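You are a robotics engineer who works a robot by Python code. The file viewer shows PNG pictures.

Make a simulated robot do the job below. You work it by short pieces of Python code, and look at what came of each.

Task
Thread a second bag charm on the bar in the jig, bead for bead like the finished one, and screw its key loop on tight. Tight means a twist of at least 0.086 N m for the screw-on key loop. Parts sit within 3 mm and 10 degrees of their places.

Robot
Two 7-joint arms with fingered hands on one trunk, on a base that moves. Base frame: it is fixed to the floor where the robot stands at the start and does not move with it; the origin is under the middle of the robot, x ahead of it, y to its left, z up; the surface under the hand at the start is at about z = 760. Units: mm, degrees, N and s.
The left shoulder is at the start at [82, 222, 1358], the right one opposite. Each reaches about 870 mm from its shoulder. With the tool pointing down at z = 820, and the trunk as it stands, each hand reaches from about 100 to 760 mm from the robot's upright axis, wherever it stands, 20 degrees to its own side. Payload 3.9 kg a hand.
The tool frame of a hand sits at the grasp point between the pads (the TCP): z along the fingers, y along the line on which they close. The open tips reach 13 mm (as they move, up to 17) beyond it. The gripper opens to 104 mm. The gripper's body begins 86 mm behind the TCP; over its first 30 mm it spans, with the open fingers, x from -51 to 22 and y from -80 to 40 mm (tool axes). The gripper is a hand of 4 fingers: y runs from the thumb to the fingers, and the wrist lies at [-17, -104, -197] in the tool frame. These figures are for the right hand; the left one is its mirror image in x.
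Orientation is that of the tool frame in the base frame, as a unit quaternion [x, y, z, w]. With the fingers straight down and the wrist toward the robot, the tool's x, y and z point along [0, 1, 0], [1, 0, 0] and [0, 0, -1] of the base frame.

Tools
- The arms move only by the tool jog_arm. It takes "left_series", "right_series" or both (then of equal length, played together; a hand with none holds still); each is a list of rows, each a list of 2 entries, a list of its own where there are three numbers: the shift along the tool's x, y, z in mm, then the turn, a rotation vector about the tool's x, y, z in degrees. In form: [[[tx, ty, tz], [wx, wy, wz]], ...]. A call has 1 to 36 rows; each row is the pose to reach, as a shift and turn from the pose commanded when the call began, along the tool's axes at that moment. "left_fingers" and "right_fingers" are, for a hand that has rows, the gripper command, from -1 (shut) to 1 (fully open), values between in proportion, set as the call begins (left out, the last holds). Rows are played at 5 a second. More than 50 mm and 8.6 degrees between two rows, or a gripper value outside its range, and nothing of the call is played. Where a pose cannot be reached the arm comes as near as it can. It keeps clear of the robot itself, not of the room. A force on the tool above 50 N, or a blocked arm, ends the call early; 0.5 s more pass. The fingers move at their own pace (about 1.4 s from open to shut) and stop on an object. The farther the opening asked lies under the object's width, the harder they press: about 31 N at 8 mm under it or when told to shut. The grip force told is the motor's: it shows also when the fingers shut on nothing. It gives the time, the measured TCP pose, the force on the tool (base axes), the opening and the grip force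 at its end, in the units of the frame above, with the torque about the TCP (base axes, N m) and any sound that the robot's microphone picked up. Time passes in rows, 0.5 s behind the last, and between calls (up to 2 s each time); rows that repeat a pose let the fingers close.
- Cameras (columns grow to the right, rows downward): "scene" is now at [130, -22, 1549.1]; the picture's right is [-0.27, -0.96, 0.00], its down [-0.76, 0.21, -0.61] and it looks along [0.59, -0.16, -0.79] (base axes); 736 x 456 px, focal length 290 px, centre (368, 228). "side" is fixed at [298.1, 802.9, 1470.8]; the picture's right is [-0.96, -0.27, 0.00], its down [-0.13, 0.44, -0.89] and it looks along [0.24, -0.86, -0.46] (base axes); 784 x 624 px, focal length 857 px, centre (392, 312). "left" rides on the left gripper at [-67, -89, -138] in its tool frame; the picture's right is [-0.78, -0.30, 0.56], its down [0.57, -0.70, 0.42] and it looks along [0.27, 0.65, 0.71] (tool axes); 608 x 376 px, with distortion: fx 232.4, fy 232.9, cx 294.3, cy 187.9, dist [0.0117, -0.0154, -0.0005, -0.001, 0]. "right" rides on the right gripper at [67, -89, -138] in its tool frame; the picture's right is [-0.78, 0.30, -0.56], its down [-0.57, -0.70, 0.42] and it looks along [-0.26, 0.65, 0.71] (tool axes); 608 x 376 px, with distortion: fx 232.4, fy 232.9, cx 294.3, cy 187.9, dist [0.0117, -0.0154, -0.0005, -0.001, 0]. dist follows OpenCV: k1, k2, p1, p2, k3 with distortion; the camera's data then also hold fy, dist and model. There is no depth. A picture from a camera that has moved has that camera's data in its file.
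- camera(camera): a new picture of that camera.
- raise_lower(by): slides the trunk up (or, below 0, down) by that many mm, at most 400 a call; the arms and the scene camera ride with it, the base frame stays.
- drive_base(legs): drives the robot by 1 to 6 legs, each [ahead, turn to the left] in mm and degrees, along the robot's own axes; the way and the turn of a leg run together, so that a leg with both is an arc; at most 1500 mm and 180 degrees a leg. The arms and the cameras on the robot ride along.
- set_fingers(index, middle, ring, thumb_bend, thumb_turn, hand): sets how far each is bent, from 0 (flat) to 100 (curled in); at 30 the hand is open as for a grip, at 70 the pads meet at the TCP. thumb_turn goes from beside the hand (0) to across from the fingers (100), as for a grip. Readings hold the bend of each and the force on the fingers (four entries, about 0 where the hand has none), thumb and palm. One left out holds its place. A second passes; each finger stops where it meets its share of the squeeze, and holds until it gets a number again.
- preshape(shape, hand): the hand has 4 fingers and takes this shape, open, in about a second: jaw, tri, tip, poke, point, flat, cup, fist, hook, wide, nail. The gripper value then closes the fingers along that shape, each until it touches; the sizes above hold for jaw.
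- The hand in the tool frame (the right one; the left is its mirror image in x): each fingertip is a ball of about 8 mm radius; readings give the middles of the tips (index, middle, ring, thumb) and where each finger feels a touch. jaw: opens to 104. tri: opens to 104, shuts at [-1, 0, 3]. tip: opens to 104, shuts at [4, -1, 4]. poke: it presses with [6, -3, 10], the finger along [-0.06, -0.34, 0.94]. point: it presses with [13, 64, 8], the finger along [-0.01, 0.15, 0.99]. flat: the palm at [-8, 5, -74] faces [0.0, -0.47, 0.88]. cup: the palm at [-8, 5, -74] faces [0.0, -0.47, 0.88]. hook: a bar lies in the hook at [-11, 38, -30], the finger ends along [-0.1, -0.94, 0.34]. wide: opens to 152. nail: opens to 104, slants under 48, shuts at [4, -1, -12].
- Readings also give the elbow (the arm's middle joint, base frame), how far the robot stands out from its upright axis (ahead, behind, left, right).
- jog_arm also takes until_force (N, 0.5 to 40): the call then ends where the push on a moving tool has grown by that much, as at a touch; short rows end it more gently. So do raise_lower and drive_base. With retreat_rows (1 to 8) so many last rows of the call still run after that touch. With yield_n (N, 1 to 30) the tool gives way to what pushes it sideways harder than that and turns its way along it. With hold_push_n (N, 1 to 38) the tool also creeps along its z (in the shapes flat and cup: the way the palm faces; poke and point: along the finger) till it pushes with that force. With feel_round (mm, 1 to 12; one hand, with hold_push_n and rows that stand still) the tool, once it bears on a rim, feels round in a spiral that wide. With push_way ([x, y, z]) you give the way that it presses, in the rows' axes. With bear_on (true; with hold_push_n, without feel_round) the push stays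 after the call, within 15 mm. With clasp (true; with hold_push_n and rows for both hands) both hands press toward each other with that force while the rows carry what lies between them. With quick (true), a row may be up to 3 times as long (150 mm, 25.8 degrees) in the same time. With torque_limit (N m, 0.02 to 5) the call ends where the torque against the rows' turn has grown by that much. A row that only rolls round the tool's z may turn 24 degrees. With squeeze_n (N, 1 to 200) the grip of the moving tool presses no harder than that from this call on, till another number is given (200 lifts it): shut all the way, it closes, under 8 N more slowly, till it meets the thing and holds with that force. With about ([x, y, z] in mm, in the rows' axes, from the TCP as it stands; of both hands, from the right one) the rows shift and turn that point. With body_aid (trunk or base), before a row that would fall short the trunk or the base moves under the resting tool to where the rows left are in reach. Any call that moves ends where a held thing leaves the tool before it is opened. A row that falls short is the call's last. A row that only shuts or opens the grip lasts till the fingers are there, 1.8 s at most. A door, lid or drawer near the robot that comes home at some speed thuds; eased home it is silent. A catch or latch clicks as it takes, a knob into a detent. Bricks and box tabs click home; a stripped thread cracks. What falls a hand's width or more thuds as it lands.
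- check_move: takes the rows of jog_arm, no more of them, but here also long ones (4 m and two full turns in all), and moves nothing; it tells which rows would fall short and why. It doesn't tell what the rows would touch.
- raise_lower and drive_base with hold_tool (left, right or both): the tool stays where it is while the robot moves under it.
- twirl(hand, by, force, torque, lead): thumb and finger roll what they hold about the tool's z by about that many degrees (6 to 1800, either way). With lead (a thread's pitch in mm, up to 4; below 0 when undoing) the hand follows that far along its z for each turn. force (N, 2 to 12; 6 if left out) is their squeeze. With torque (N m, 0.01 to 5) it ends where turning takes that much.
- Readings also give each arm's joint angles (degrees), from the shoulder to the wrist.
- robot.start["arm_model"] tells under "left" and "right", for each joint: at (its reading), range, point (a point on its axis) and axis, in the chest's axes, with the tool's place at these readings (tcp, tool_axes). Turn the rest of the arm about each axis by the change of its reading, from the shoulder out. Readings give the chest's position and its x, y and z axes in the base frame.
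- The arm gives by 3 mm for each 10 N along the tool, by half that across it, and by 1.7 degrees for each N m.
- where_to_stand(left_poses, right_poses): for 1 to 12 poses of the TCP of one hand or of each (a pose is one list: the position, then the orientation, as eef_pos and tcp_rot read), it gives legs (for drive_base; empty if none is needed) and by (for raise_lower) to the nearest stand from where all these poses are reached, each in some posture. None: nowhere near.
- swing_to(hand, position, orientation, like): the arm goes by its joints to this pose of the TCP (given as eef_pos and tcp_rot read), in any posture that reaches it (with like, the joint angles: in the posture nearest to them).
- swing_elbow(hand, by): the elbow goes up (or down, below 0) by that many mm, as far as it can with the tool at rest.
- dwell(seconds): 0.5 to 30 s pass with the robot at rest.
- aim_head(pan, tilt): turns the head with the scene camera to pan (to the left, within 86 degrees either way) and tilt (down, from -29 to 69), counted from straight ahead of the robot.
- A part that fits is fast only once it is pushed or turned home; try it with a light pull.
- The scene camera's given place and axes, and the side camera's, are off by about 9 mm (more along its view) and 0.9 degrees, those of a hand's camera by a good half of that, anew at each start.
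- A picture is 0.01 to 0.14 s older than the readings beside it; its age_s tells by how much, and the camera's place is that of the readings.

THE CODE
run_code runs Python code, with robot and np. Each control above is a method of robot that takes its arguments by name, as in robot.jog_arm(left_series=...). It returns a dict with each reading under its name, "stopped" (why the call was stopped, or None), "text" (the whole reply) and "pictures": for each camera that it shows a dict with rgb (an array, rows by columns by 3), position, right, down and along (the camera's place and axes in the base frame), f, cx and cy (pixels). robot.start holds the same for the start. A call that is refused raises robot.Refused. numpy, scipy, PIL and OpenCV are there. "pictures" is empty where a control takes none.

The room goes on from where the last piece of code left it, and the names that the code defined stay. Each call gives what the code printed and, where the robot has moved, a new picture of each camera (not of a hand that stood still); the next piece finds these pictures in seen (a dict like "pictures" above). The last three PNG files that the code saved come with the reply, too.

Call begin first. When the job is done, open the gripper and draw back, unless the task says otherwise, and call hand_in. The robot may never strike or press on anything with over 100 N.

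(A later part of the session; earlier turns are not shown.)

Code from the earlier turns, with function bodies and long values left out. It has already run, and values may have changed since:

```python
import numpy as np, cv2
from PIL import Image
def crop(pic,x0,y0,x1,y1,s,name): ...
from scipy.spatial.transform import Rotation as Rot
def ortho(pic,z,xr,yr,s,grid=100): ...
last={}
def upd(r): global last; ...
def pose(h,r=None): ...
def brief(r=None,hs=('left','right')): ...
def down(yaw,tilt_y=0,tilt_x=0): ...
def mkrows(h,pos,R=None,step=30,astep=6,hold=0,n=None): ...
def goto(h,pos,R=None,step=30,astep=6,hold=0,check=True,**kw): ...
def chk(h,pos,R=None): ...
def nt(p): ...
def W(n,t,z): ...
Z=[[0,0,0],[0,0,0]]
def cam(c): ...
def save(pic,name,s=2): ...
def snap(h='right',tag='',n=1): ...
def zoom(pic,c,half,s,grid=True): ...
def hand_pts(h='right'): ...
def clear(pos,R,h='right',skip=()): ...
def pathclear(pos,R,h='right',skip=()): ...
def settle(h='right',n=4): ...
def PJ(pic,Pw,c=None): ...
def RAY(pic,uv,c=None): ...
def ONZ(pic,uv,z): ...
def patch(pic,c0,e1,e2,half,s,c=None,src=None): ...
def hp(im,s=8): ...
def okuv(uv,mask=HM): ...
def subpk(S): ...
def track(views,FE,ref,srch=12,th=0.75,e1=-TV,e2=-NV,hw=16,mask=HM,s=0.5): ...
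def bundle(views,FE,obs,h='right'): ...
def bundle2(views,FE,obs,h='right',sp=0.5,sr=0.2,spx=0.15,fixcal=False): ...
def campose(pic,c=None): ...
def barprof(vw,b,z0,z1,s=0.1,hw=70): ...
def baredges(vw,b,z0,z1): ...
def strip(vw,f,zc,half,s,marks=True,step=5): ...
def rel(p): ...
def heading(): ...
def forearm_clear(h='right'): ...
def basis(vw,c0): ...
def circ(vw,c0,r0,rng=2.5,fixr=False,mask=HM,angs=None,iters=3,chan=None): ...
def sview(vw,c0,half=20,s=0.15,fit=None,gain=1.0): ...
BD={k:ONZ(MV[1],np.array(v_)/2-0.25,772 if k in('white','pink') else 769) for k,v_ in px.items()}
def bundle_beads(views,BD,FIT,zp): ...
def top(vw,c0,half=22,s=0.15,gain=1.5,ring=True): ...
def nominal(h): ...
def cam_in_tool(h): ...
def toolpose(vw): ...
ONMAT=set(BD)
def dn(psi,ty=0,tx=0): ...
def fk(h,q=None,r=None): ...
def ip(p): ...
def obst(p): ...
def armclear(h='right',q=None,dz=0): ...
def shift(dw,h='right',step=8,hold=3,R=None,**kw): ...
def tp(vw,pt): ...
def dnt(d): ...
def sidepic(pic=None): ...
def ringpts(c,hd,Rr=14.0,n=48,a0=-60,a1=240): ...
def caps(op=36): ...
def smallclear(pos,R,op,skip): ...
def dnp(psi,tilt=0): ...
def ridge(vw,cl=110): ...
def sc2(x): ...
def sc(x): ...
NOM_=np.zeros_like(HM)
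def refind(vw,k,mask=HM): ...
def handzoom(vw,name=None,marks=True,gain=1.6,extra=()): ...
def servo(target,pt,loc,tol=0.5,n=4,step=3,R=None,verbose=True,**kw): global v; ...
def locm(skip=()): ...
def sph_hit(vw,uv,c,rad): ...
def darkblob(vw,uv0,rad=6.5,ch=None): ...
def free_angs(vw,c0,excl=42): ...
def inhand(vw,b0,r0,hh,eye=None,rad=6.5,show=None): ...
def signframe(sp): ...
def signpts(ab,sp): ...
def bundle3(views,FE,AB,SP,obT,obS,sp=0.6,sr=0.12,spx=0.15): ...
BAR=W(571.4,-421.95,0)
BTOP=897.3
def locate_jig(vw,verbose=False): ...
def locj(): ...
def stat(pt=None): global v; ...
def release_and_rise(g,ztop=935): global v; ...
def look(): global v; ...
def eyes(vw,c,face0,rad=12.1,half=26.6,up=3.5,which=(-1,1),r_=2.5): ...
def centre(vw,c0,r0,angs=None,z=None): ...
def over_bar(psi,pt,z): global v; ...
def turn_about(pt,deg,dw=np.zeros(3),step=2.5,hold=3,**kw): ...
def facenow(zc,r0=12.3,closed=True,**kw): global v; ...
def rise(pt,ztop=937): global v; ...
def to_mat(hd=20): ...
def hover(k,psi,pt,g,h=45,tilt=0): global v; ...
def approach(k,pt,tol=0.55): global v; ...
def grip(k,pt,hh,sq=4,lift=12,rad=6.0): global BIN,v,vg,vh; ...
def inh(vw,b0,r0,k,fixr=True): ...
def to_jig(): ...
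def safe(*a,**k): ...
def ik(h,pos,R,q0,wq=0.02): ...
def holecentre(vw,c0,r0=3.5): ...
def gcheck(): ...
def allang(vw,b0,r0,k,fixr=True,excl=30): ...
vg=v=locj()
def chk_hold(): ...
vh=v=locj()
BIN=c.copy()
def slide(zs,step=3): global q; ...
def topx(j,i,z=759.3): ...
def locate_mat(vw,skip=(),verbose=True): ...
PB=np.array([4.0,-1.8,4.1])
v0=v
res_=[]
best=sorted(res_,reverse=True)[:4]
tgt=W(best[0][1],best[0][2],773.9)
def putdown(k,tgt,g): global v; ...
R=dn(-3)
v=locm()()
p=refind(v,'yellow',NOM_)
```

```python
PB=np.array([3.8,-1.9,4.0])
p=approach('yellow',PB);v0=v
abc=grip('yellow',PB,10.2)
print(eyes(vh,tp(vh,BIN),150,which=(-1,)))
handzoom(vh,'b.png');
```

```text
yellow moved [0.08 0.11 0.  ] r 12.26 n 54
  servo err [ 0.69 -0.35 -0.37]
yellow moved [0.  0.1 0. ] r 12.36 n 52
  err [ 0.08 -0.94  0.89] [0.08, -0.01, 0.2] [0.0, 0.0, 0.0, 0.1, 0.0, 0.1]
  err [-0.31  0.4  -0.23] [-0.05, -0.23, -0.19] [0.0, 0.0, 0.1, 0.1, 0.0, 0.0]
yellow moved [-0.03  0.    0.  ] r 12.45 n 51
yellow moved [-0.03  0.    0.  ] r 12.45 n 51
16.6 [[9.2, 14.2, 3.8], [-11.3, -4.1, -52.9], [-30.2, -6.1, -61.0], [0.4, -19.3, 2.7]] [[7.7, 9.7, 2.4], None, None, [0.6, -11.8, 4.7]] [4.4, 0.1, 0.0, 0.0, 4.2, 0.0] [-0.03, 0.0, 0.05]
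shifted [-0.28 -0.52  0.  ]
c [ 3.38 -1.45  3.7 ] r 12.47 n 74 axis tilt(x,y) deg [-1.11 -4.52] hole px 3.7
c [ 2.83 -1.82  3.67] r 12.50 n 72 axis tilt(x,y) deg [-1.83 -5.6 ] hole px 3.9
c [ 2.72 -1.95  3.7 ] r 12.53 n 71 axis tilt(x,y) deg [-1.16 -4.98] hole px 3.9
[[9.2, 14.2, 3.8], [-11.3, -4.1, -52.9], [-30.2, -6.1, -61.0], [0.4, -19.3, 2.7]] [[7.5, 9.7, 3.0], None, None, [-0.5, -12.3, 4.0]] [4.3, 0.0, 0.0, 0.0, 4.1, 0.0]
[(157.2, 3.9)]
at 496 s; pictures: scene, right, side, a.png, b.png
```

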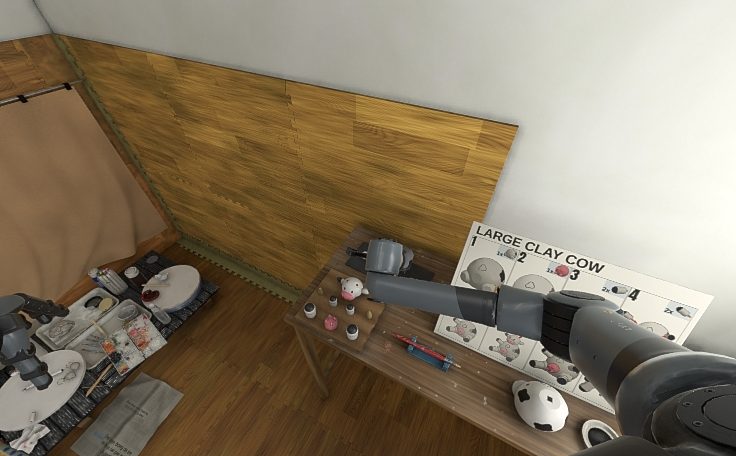

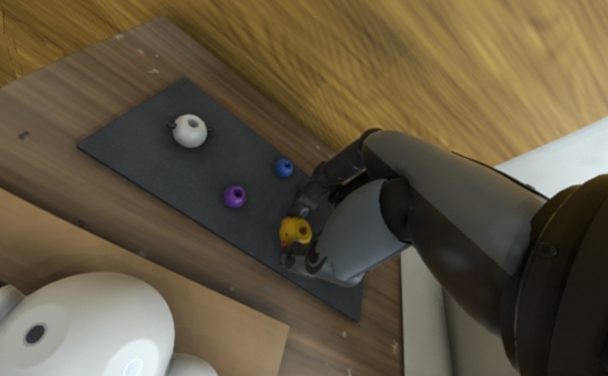

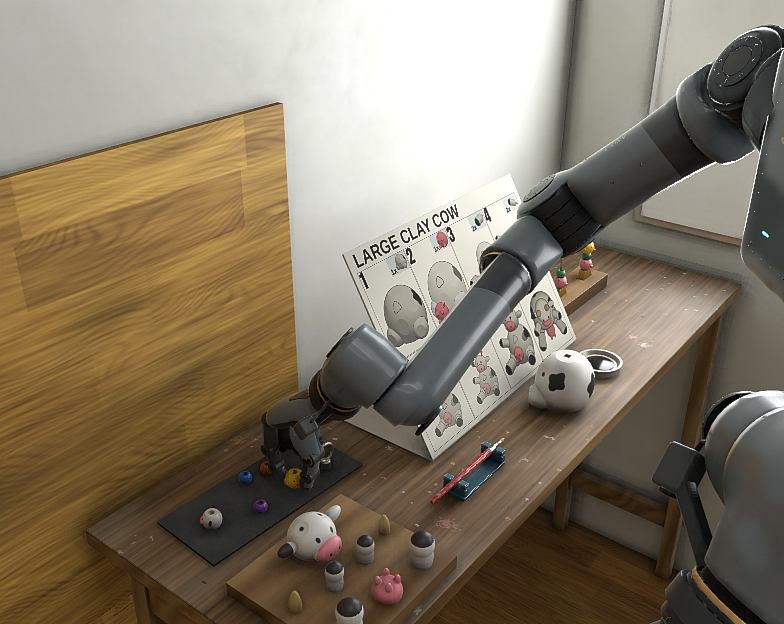

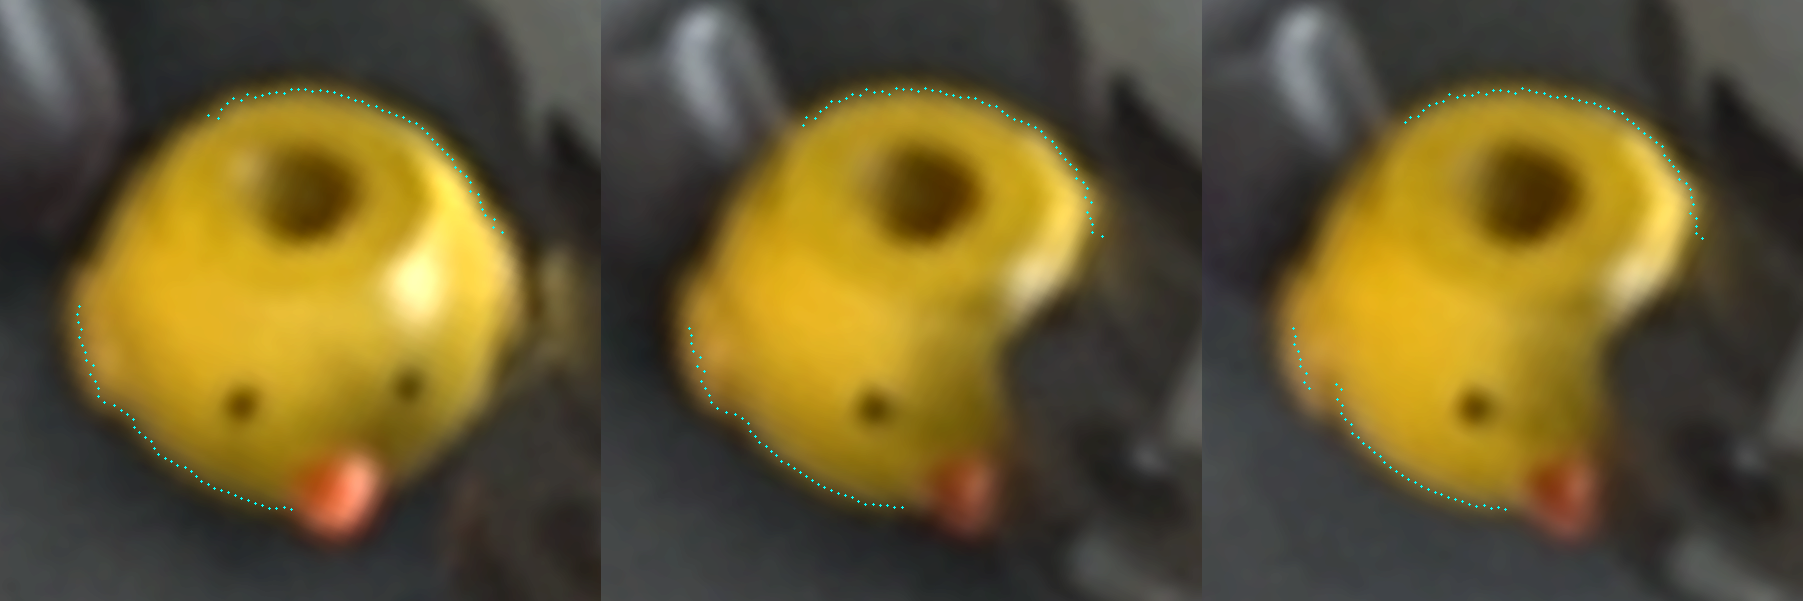

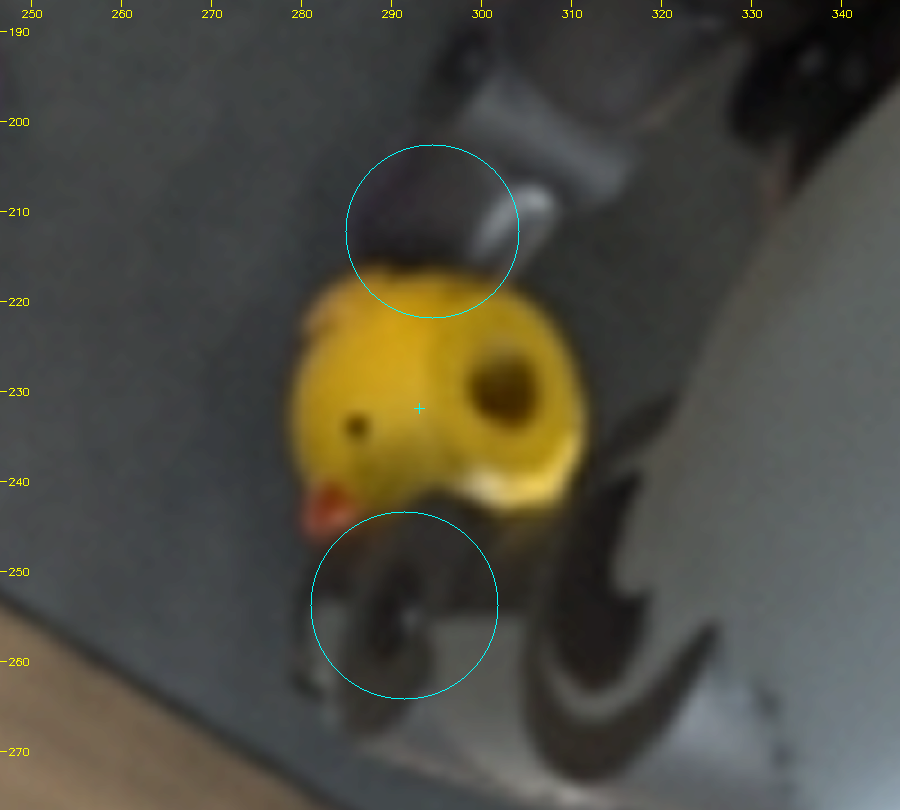

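```python
def to_jig():
    p,R=pose('right')
    shift(np.array([0,0,40.]),step=8,hold=0);chk_hold()
    q=nt(p);safe(W(min(q[0],600),q[1],880),R,step=10,margin=8);chk_hold()
    safe(rel([510,-200,930]),down(heading()-14),step=12,astep=4,hold=1);chk_hold()
    print('travel',armclear(),last['right_joint angles'],nt(np.array(last['right_elbow'])),{a:round(x) for a,x in clear(*pose('right')).items() if x<80})
    r=upd(robot.drive_base(legs=[[0,-25-heading()]]));chk_hold()
    print(last['robot x, y, heading'],nt(pose('right')[0]),armclear(),last['right_finger forces'])
def over_bar(psi,pt,z,held=True):
    global v
    R=dn(psi);p,_=pose('right')
    if nt(p)[0]<520:
        safe(W(495,-425,940),dn(min(psi,0)),step=10,astep=4,margin=10)
        if held: chk_hold()
    safe(BAR+[0,0,z]-R.apply(pt),R,step=7,astep=3,hold=3,margin=8)
    if held: chk_hold()
    v=locj();print(armclear(),last['right_joint angles']);return tp(v,pt)
# clearance of the arc in front of the sign
for hd in range(20,-26,-9):
    pos=Rot.from_euler('z',hd,degrees=True).apply([510,-200,930]);print(hd,nt(pos),{a:round(x) for a,x in clear(pos,down(hd-14)).items() if x<70})
```

```text
20 [512.83 192.63 930.  ] {}
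11 [536.65 110.03 930.  ] {'sign': 6}
2 [547.26  24.73 930.  ] {'sign': -1}
-7 [544.39 -61.19 930.  ] {'sign': 1}
-16 [ 528.11 -145.59  930.  ] {'sign': 14}
-25 [ 498.83 -226.42  930.  ] {'sign': 40}
at 496 s; pictures: none, as the robot has not moved
```

```python
def arc_ok(hd1,margin=25):
    p,R=pose('right');x,y,h0=last['robot x, y, heading'];m=1e9
    for h in ('right','left'):
        p,R=pose(h)
        for a in np.linspace(0,hd1-h0,15):
            Rz=Rot.from_euler('z',a,degrees=True);m=min(m,min(clear(Rz.apply(p-[x,y,0])+[x,y,0],Rz*R,h).values()))
    print('arc clear',round(m));assert m>=margin
def to_jig():
    p,R=pose('right')
    shift(np.array([0,0,40.]),step=8,hold=0);chk_hold()
    q=nt(p);safe(W(min(q[0],600),q[1],880),R,step=10,margin=8);chk_hold()
    safe(rel([478,-200,950]),down(heading()-14),step=12,astep=4,hold=1);chk_hold()
    print('travel',armclear(),last['right_joint angles'],nt(np.array(last['right_elbow'])));arc_ok(-25)
    r=upd(robot.drive_base(legs=[[0,-25-heading()]]));chk_hold()
    print(last['robot x, y, heading'],nt(pose('right')[0]),armclear(),last['right_finger forces'])
to_jig()
q=over_bar(20,BIN,935)
c=inhand(v,BIN,12.5,10.2);print(eyes(v,tp(v,BIN),180,which=(-1,)),dnt(q-BAR))
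handzoom(v,'a.png',gain=1.2,extra=[tp(v,BIN),BAR+[0,0,BTOP]]);
```

```text
!! goto right err [-1.83  1.76 -1.  ] 0.48 None
travel {'sign': 191, 'cow': 223, 'back': 231, 'board': 259} [22.6, 68.1, -52.5, 136.2, 18.5, -81.3, 86.7] [ 447.89 -236.97 1154.3 ]
arc clear 37
[-2.0, 0.4, -24.2] [ 467.1  -214.87  949.8 ] {'rwall': 171, 'cow': 225, 'sign': 246, 'table': 300} [4.4, 0.0, 0.1, 0.1, 4.3, 0.0]
!! goto right err [ 2.12  1.16 -0.9 ] 0.26 None
{'rwall': 148, 'fin': 169, 'sign': 187, 'back': 204} [31.6, 85.0, -49.2, 100.4, 83.3, -34.5, 1.6]
c [ 2.54 -1.86  3.55] r 12.15 n 62 axis tilt(x,y) deg [ 1.39 -8.15] hole px 3.6
[(178.2, 4.0)] [  1.38   1.06 934.28]
at 513 s; pictures: scene, right, left, side, a.png
```

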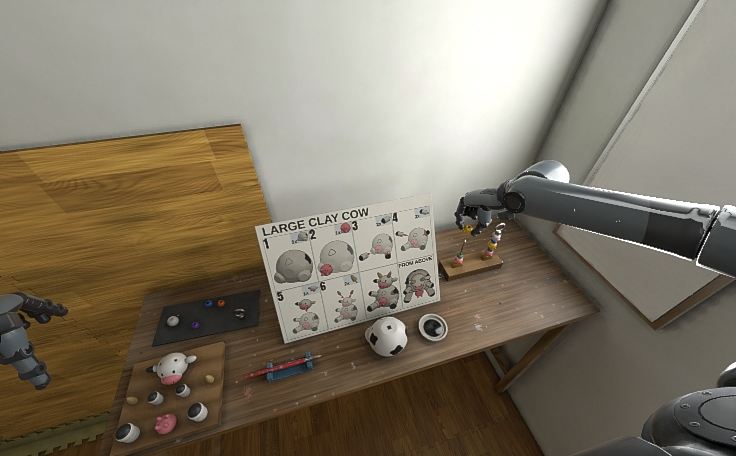

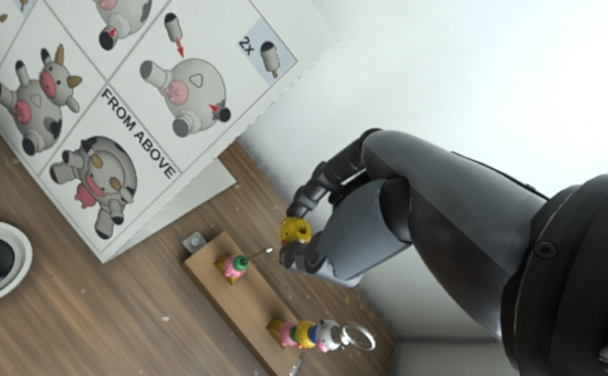

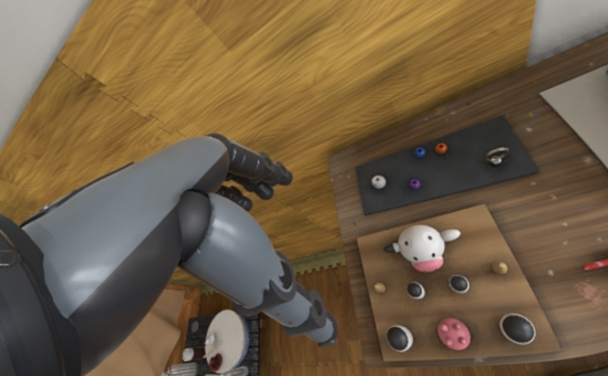

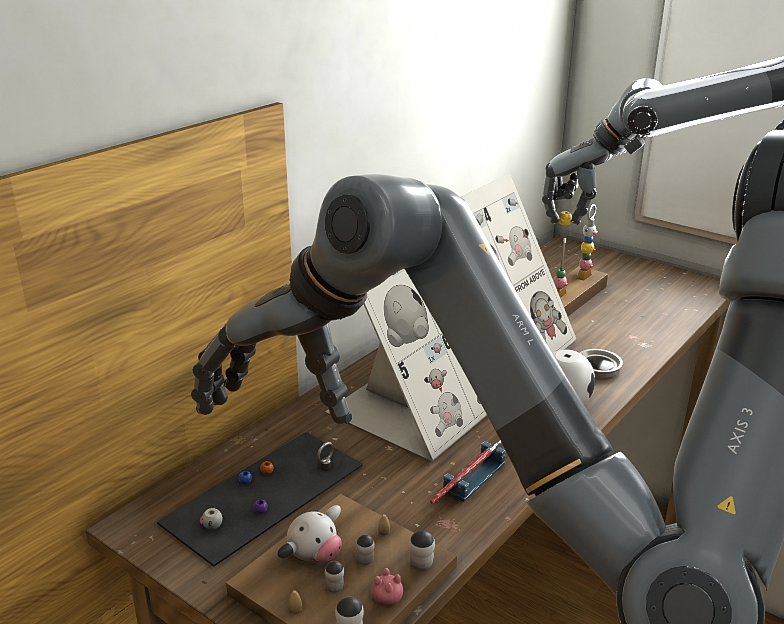

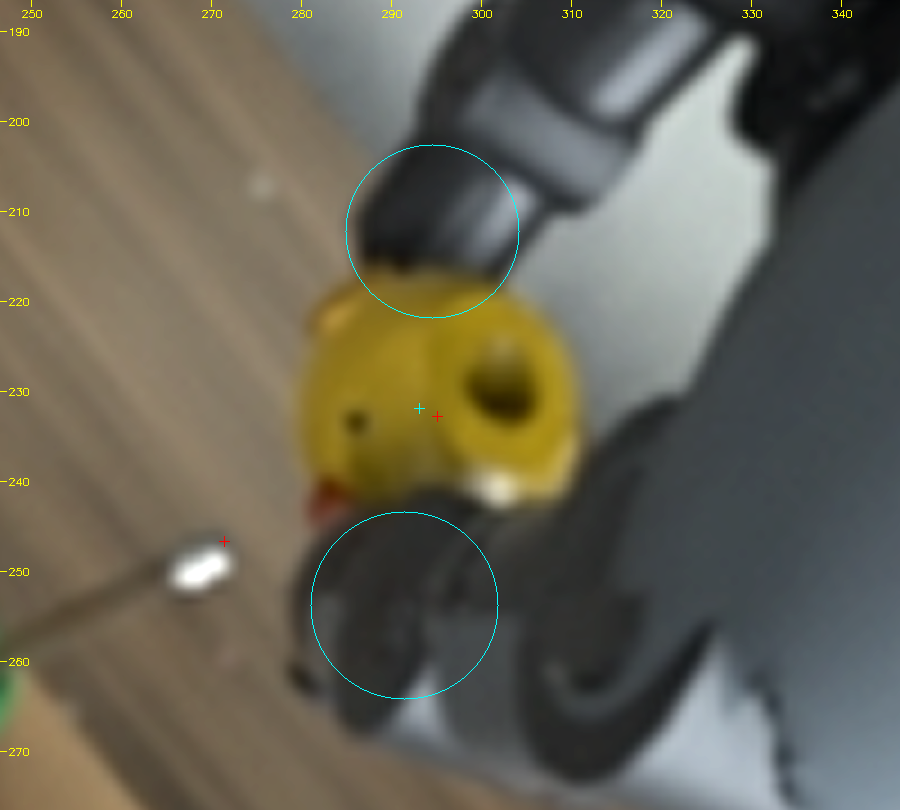

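```python
def centre_over(hh,pt,R=None,gap=3,tol=0.45,n=7):
    global v
    tgt=BAR+[0,0,BTOP+hh+gap]
    for i in range(n):
        e=tgt-tp(v,pt)
        if np.linalg.norm(e[:2])<tol and abs(e[2])<1.2: break
        shift(e*(1 if np.linalg.norm(e)>4 else 0.7),step=4,R=R if i==0 else None);chk_hold();v=locj();print('  err',dnt(tp(v,pt)-tgt))
def sidezoom(name=None,extra=()):
    s=sidepic();s['rgb']=np.mean([s['rgb']]+[cam('side')['rgb'] for _ in range(2)],0).astype(np.uint8)
    im=strip(s,BAR,895,(200,300),0.12);cv2.line(im,(200,0),(200,600),(255,0,0))
    if name: Image.fromarray(im).save(name)
    return im
centre_over(10.3,BIN,dn(21))
im1=sidezoom()
e=BAR-tp(v,BIN);shift(np.array([e[0]*.5,e[1]*.5,-9]),step=1.2,until_force=1.5)
q=stat();c=inhand(v,BIN,12.5,10.2)
Image.fromarray(np.hstack([im1,sidezoom()])).save('b.png')
handzoom(v,'a.png',gain=1.2,extra=[tp(v,BIN),BAR+[0,0,BTOP]]);
```

```text
err [-0.3  -0.17  0.73]
off [-0.48 -0.16] z 902.3 F [0.02, -0.16, -0.13] fingers [4.1, 0.0, 0.0, 0.0, 4.2, 0.0] None
c [ 2.54 -2.08  3.7 ] r 12.04 n 51 axis tilt(x,y) deg [ 1.64 -8.01] hole px 3.8
at 518 s; pictures: scene, right, side, b.png, a.png
```

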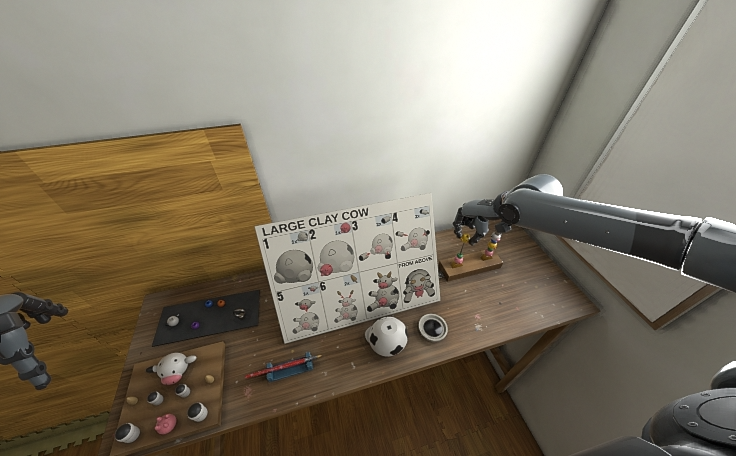

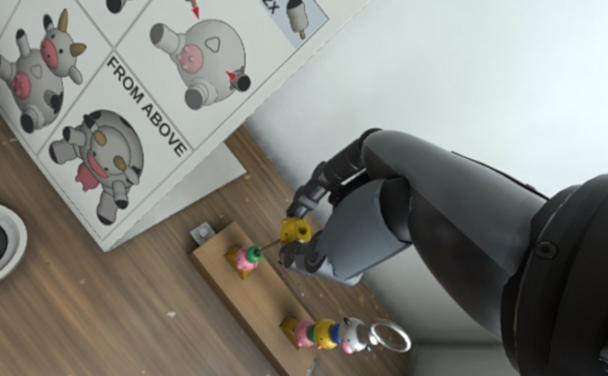

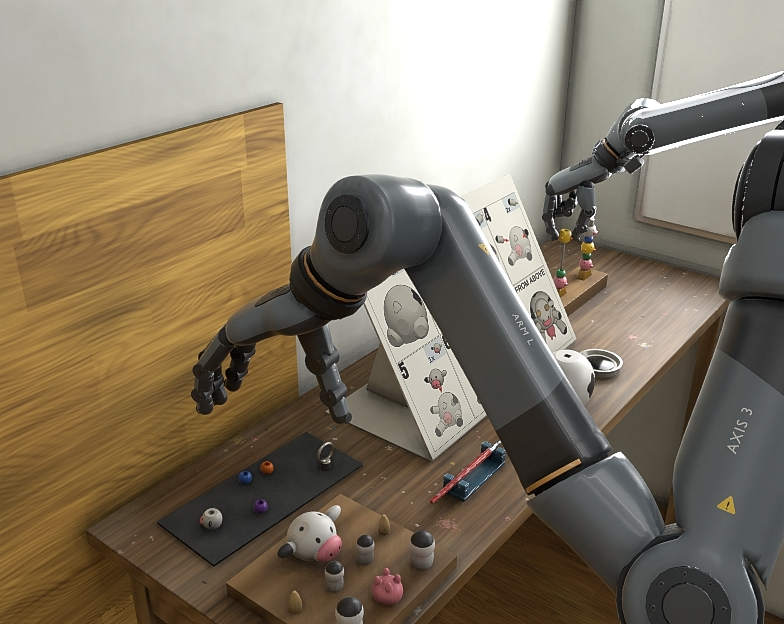

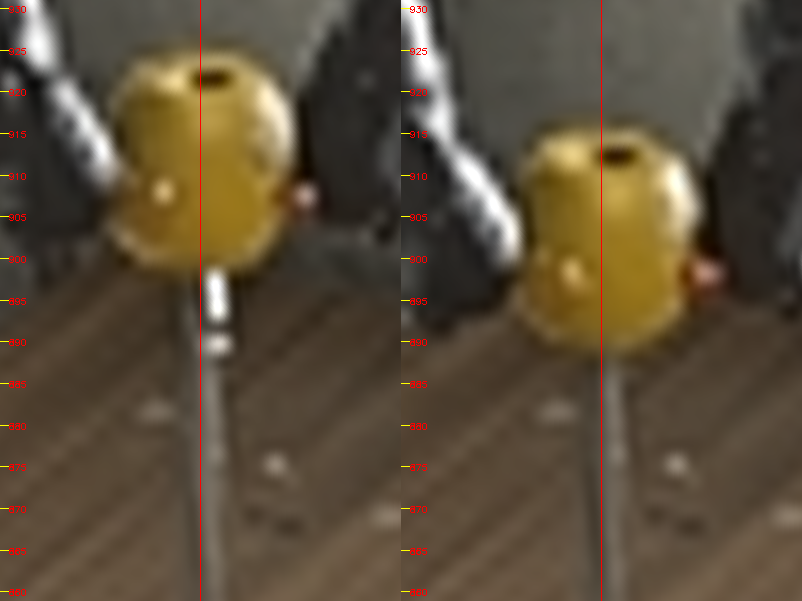

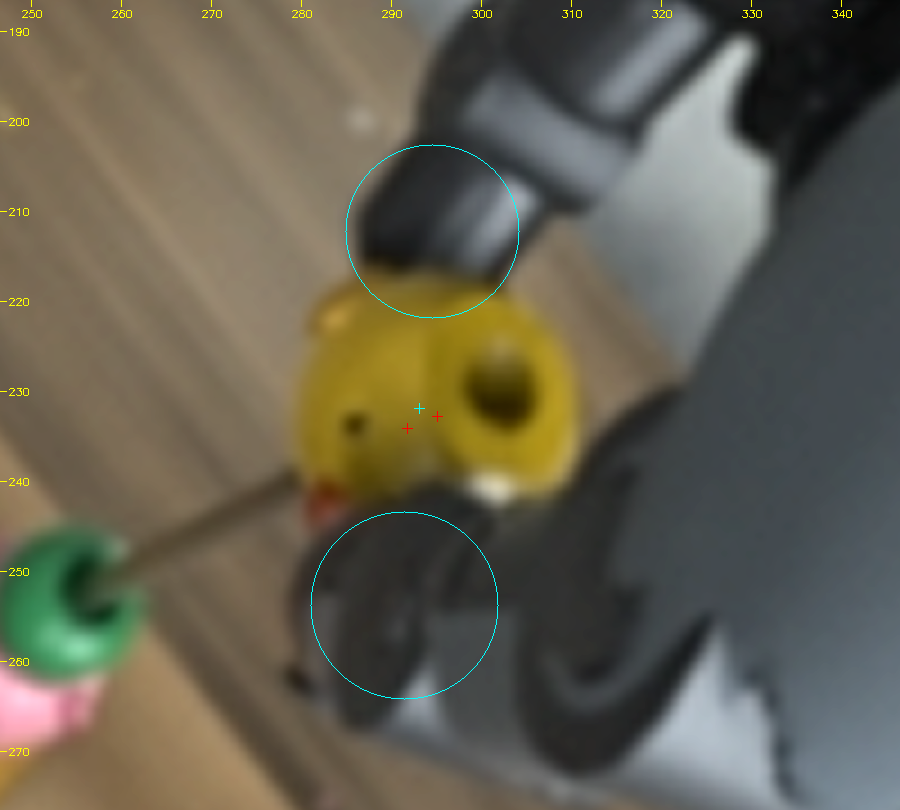

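```python
slide((888,868,853,847.3))
def facing_held(pt,r0=12.3,**kw):
    global v
    v=locj();c0=tp(v,pt);f=circ(v,c0,r0,1.5,mask=NOM_,angs=free_angs(v,c0));e=eyes(v,f['c'],181,which=(-1,),**kw);print('face',e,dnt(f['c']-BAR),round(f['r'],2),f['n']);return e[0][0]
a=facing_held(BIN)
if abs(a-180)>2:
    turn_about(BIN,180-a);a=facing_held(BIN)
va_=v
r=upd(robot.jog_arm(right_series=[Z]*5,right_fingers=-0.38))
v=locj();p,f=centre(v,BAR+[0,0,846],12.3);print(dnt(p-BAR),f['r'],f['n'],eyes(v,p,181,which=(-1,)))
Image.fromarray(np.hstack([handzoom(va_,gain=1.2),handzoom(v,gain=1.2)])).save('a.png')
```

```text
off [-0.96  0.53] z 886.6 F [0.01, 0.15, -0.06] fingers [4.1, 0.0, 0.0, 0.1, 4.2, 0.0] None
off [-0.66 -1.14] z 869.01 F [0.0, -0.2, -0.03] fingers [3.5, 0.0, 0.1, 0.0, 3.4, 0.0] None
off [0.85 0.22] z 853.42 F [-0.14, -0.41, 0.21] fingers [3.4, 0.0, 0.0, 0.1, 3.8, 0.1] None
off [ 0.23 -0.67] z 847.21 F [0.16, 0.18, -0.07] fingers [3.6, 0.0, 0.0, 0.0, 3.5, 0.1] None
face [(180.0, 4.2)] [  0.07  -0.74 847.13] 12.51 51
[ -0.09  -0.12 846.  ] 12.377943608921795 41 [(182.6, 4.3)]
at 529 s; pictures: scene, right, side, a.png
```

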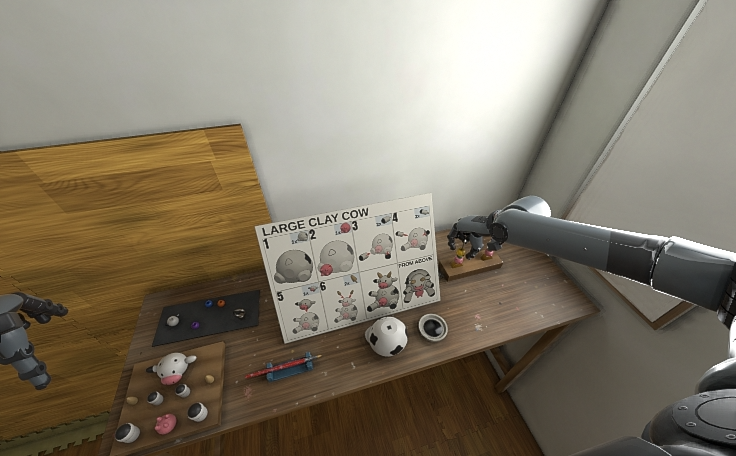

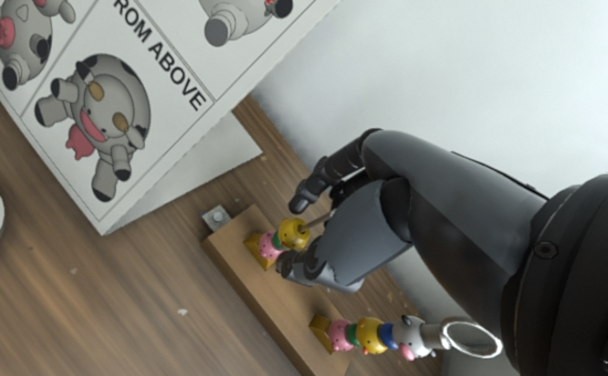

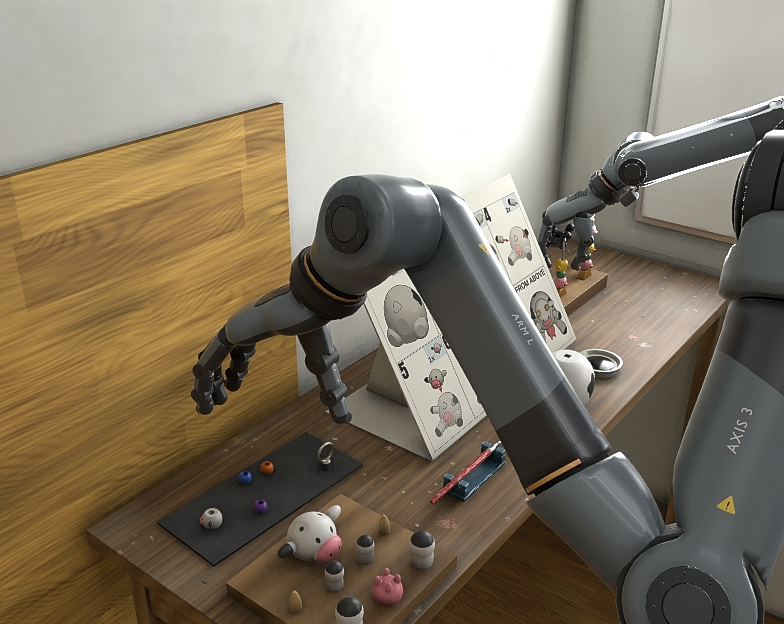

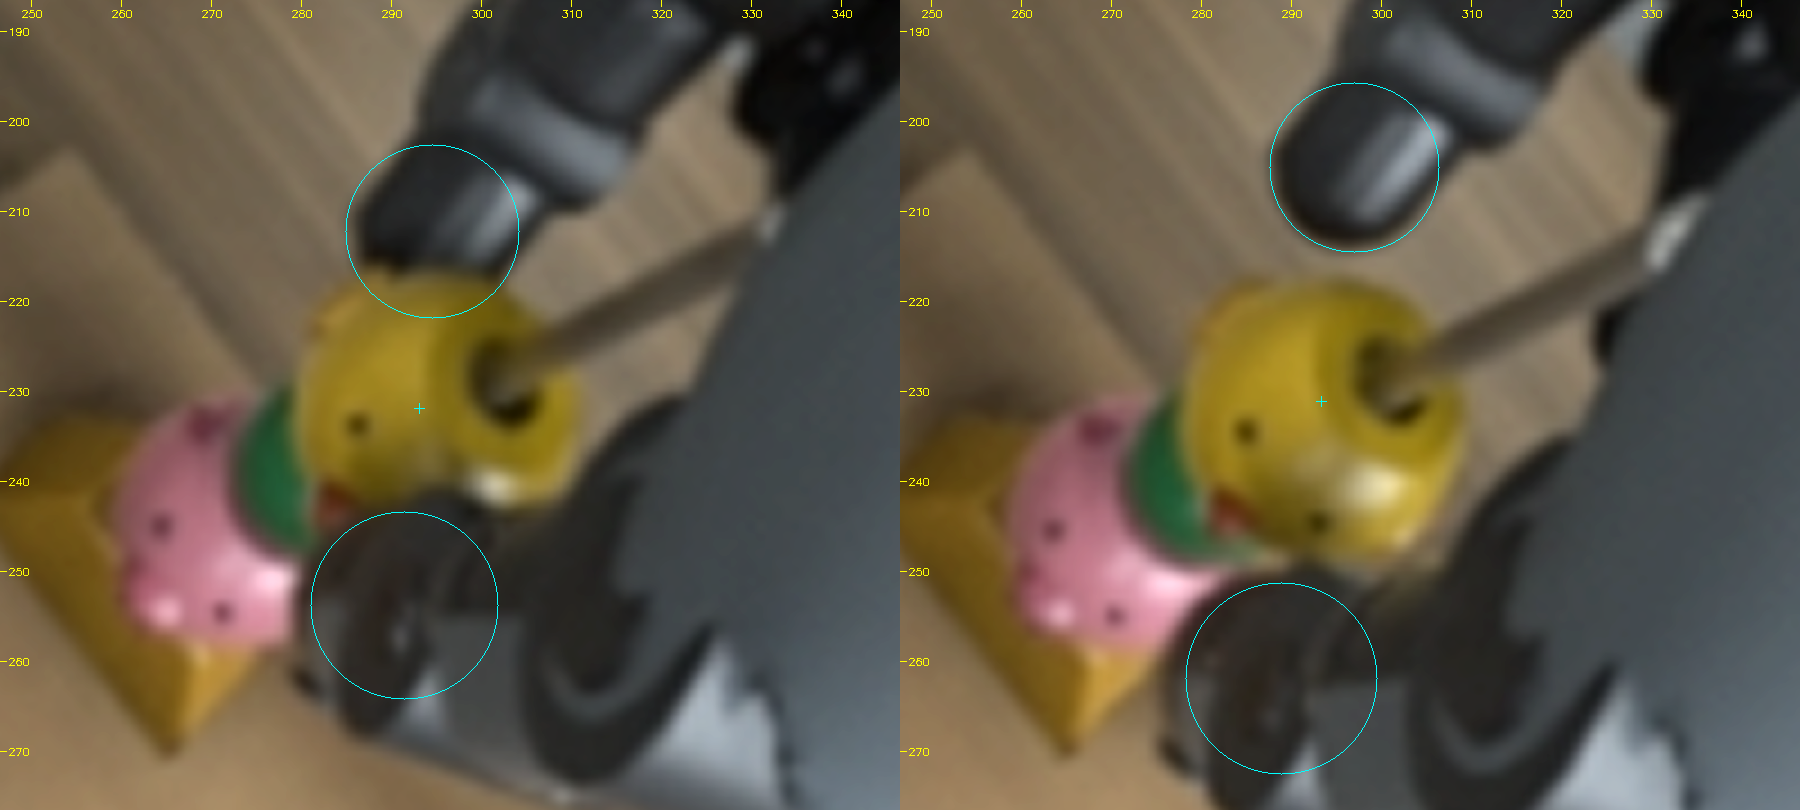

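```python
def to_mat(hd=20):
    safe(W(490,-425,950),dn(5),step=15,astep=5,margin=10)
    safe(rel([478,-200,955]),down(heading()-10),step=20,astep=5,hold=1)
    e=last['right_elbow'][2]
    if e>1180: upd(robot.swing_elbow(hand='right',by=1140-e))
    print('travel',armclear(),last['right_joint angles'],nt(np.array(last['right_elbow'])));arc_ok(hd)
    r=upd(robot.drive_base(legs=[[0,hd-heading()]]));assert not r['stopped']
    print(last['robot x, y, heading'],nt(pose('right')[0]),armclear())
rise(BIN);to_mat()
safe(W(560,240,920),dn(10),step=15,astep=5)
r=upd(robot.preshape(shape='nail',hand='right'))
r=upd(robot.jog_arm(right_series=[Z]*6,right_fingers=-0.55))
PN=np.array([4.4,-2.2,-9.9])
p=hover('blue',5,PN,-0.55,h=50)
```

```text
risen [ -0.09   0.01 937.82]
!! goto right err [-0.01  1.81 -1.8 ] 0.41 None
!! goto right err [ 0.03 -1.05  2.8 ] 0.7 None
travel {'rwall': 162, 'cow': 235, 'sign': 249, 'back': 305} [22.6, 71.7, -51.3, 136.9, 21.7, -76.3, 83.3] [ 149.12 -490.56 1177.1 ]
arc clear 37
[-0.4, -0.1, 21.9] [483.23 184.88 956.9 ] {'sign': 191, 'back': 223, 'cow': 241, 'board': 268}
blue {'orange': 11.2, 'purple': 26.1} {'table': -15, 'back': 21, 'cowhead': 52} every row is in reach

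blue moved [-0.1 -0.2  0. ] r 8.53 n 66
[ 0.69 -0.19 50.81] {'board': 44, 'cowhead': 71, 'sign': 75, 'table': 113} [38.5, 39.2, -59.9, 74.9, 17.4, -68.2, 93.1] 22.7
at 550 s; pictures: scene, right, left, side
```

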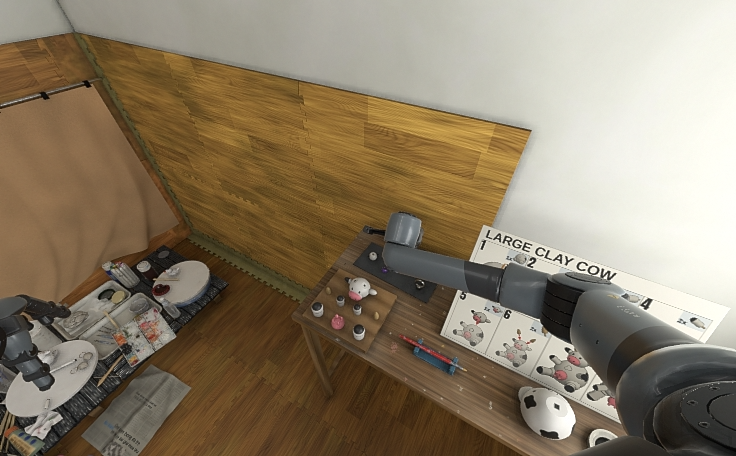

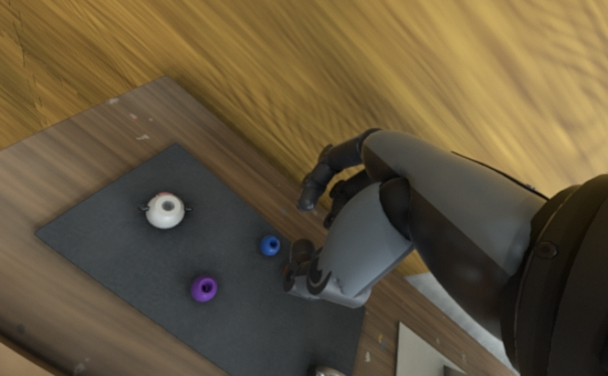

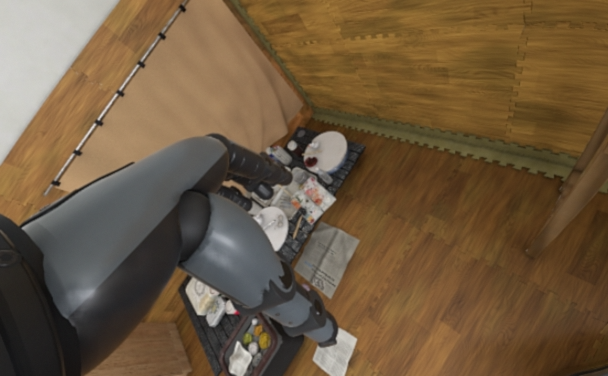

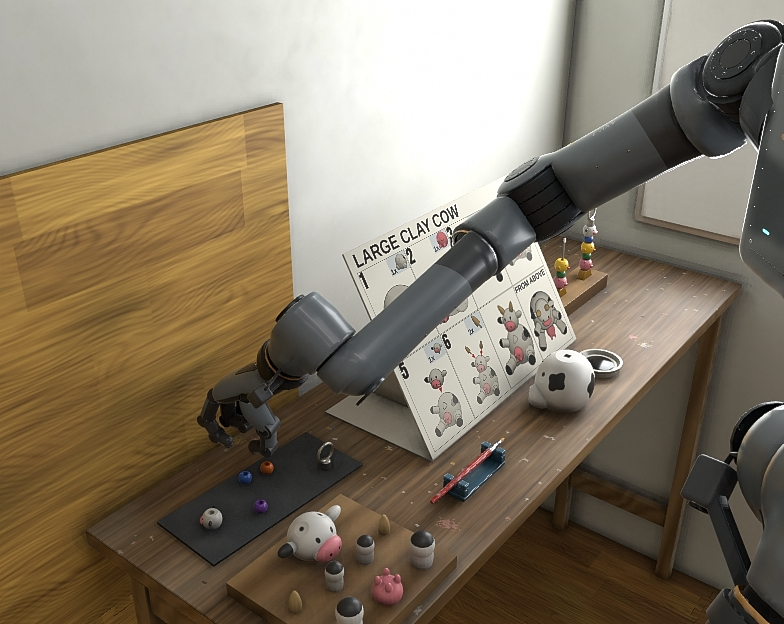

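```python
r=upd(robot.jog_arm(right_series=[Z]*4,right_fingers=-0.5));print(last['right_opening'])
v=locm()()
p=approach('blue',PN);v0=v
print(last.get('right_mean force'),last['right_finger forces'],last.get('right_touch'))
handzoom(v,'a.png',extra=[p]);crop(cam('side'),190,410,330,520,8,'b.png')
```

```text
25.4
blue moved [-0.07 -0.01  0.  ] r 8.59 n 67
  servo err [ 0.3   0.39 -1.  ]
blue moved [-0.17  0.1   0.  ] r 8.61 n 68
  err [0.34 1.24 0.24] [0.02, -0.29, -0.36] [0.1, 0.1, 0.0, 0.0, 0.0, 0.0]
  err [-0.02 -0.11  0.12] [0.09, -0.22, 0.08] [0.1, 0.0, 0.1, 0.0, 0.0, 0.1]
blue moved [-0.02  0.2   0.  ] r 8.61 n 77
[0.09, -0.22, 0.08] [0.1, 0.0, 0.1, 0.0, 0.0, 0.1] None
at 557 s; pictures: scene, right, side, a.png, b.png
```

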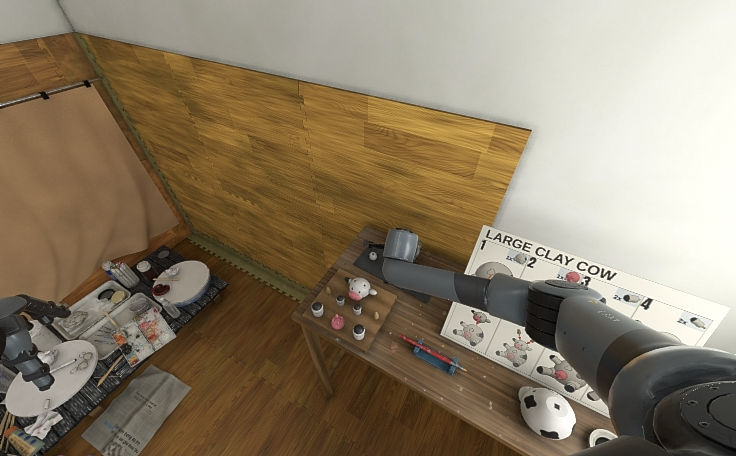

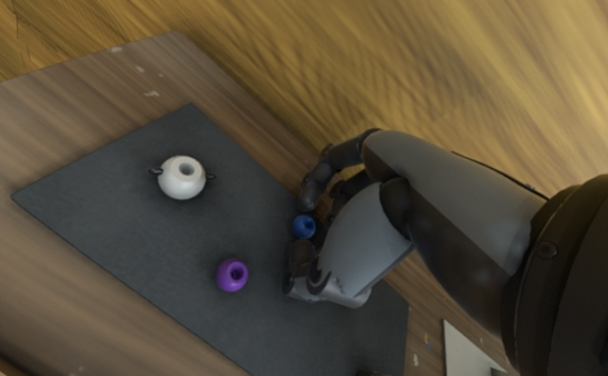

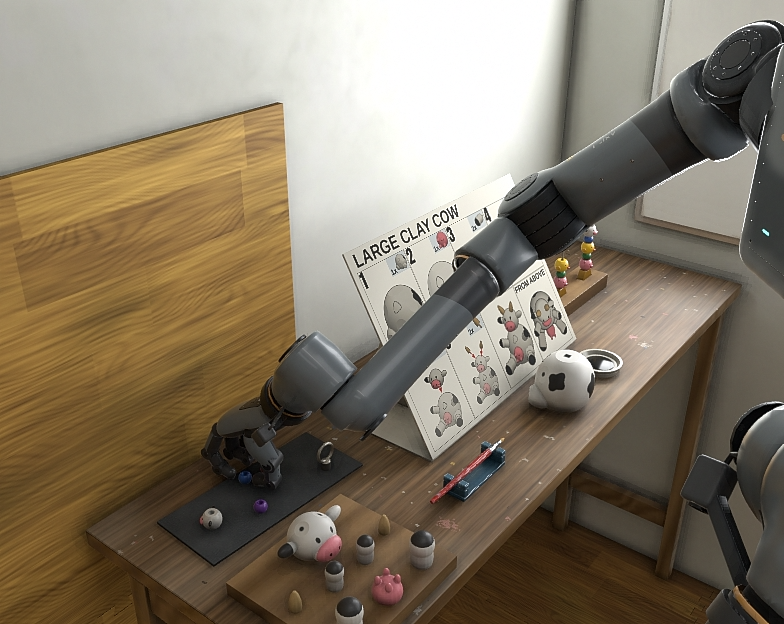

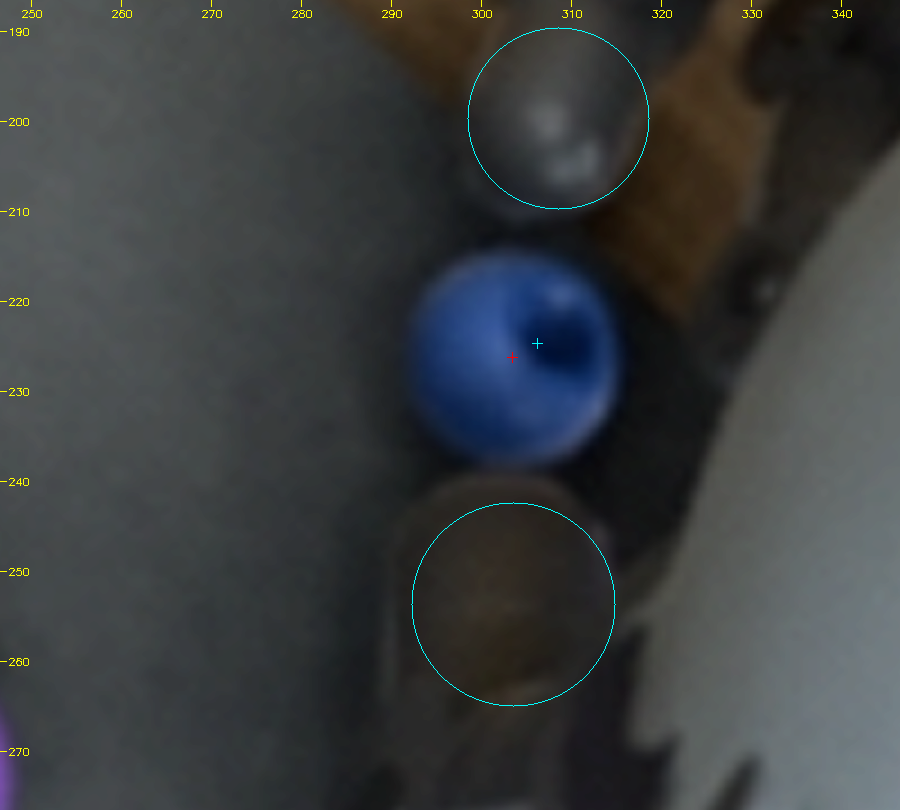

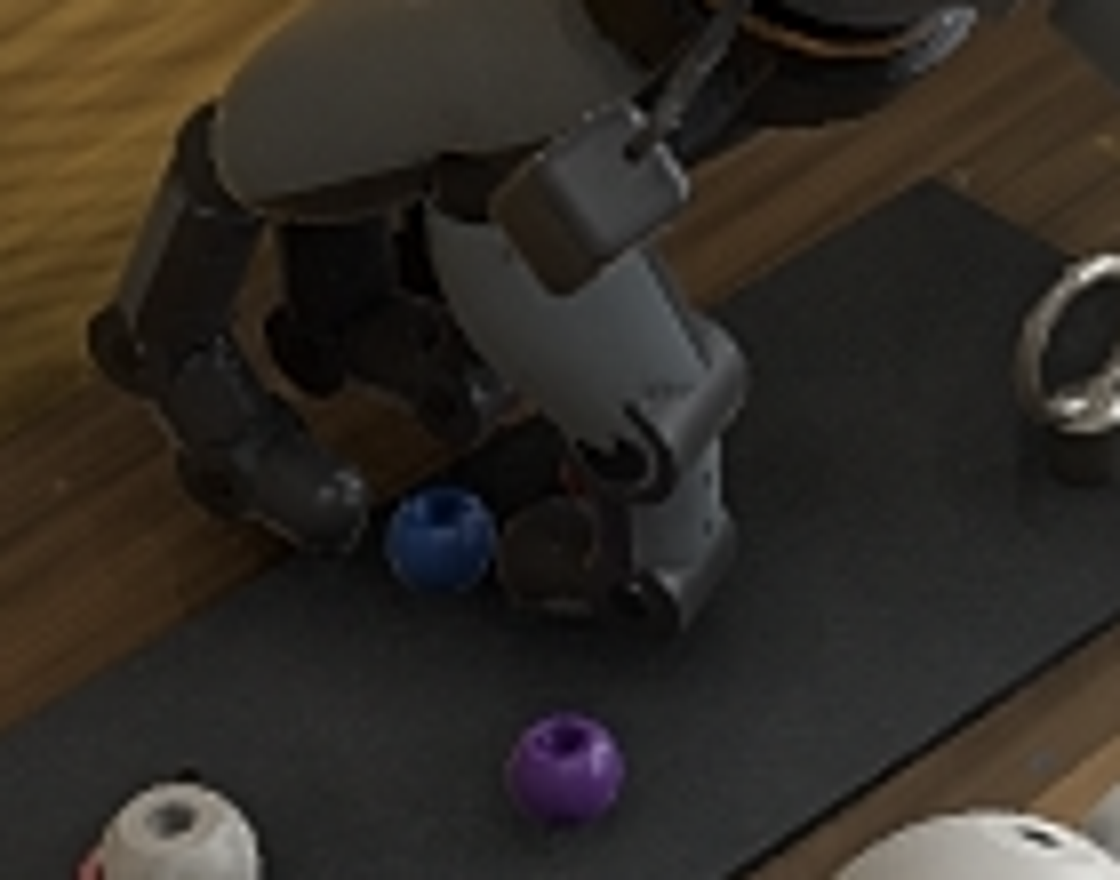

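```python
v0=v
p0_=refind(v,'blue',NOM_);p,R=toolpose(v);b0=R.inv().apply(p0_-p);print(b0,last['right_fingertips'],p)
shift(np.array([0,0,-0.3]),step=1,until_force=2)
v=locm(['blue'])();p,R=toolpose(v);b0=R.inv().apply(p0_-p);print(b0,last.get('right_mean force'),last['right_finger forces'])
v0=v
r=upd(robot.jog_arm(right_series=[Z]*8,right_fingers=-1,squeeze_n=3))
print(last['right_opening'],last['right_fingertips'],last.get('right_touch'),last['right_finger forces'],last.get('right_mean force'))
vg=v=locm(['blue'])()
c,f=allang(v,b0,8.35,'blue')
Image.fromarray(np.hstack([sview(v0,tp(v0,b0),18,0.06,None,1.8),sview(vg,tp(vg,b0),18,0.06,f,1.8)])).save('a.png')
```

```text
blue moved [-0.02  0.2   0.  ] r 8.61 n 77
[ 4.6  -2.02 -9.78] [[9.0, 19.7, -12.6], [-11.6, -4.1, -45.4], [-30.8, -6.9, -54.0], [-0.4, -22.6, -12.6]] [707.79   3.71 760.81]
[ 4.54 -1.95 -9.75] [-0.05, -0.05, 0.06] [0.0, 0.0, 0.1, 0.0, 0.1, 0.1]
10.8 [[8.3, 10.0, -11.8], [-10.6, -3.4, -51.0], [-29.7, -6.1, -58.7], [-0.3, -17.4, -14.0]] [[7.1, 4.3, -10.6], None, None, [2.3, -9.8, -10.9]] [2.4, 0.0, 0.1, 0.0, 2.5, 0.0] [-0.01, -0.05, 0.06]
inh [ 3.54 -3.14 -9.42] 8.35 75
at 561 s; pictures: scene, right, side, a.png
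```

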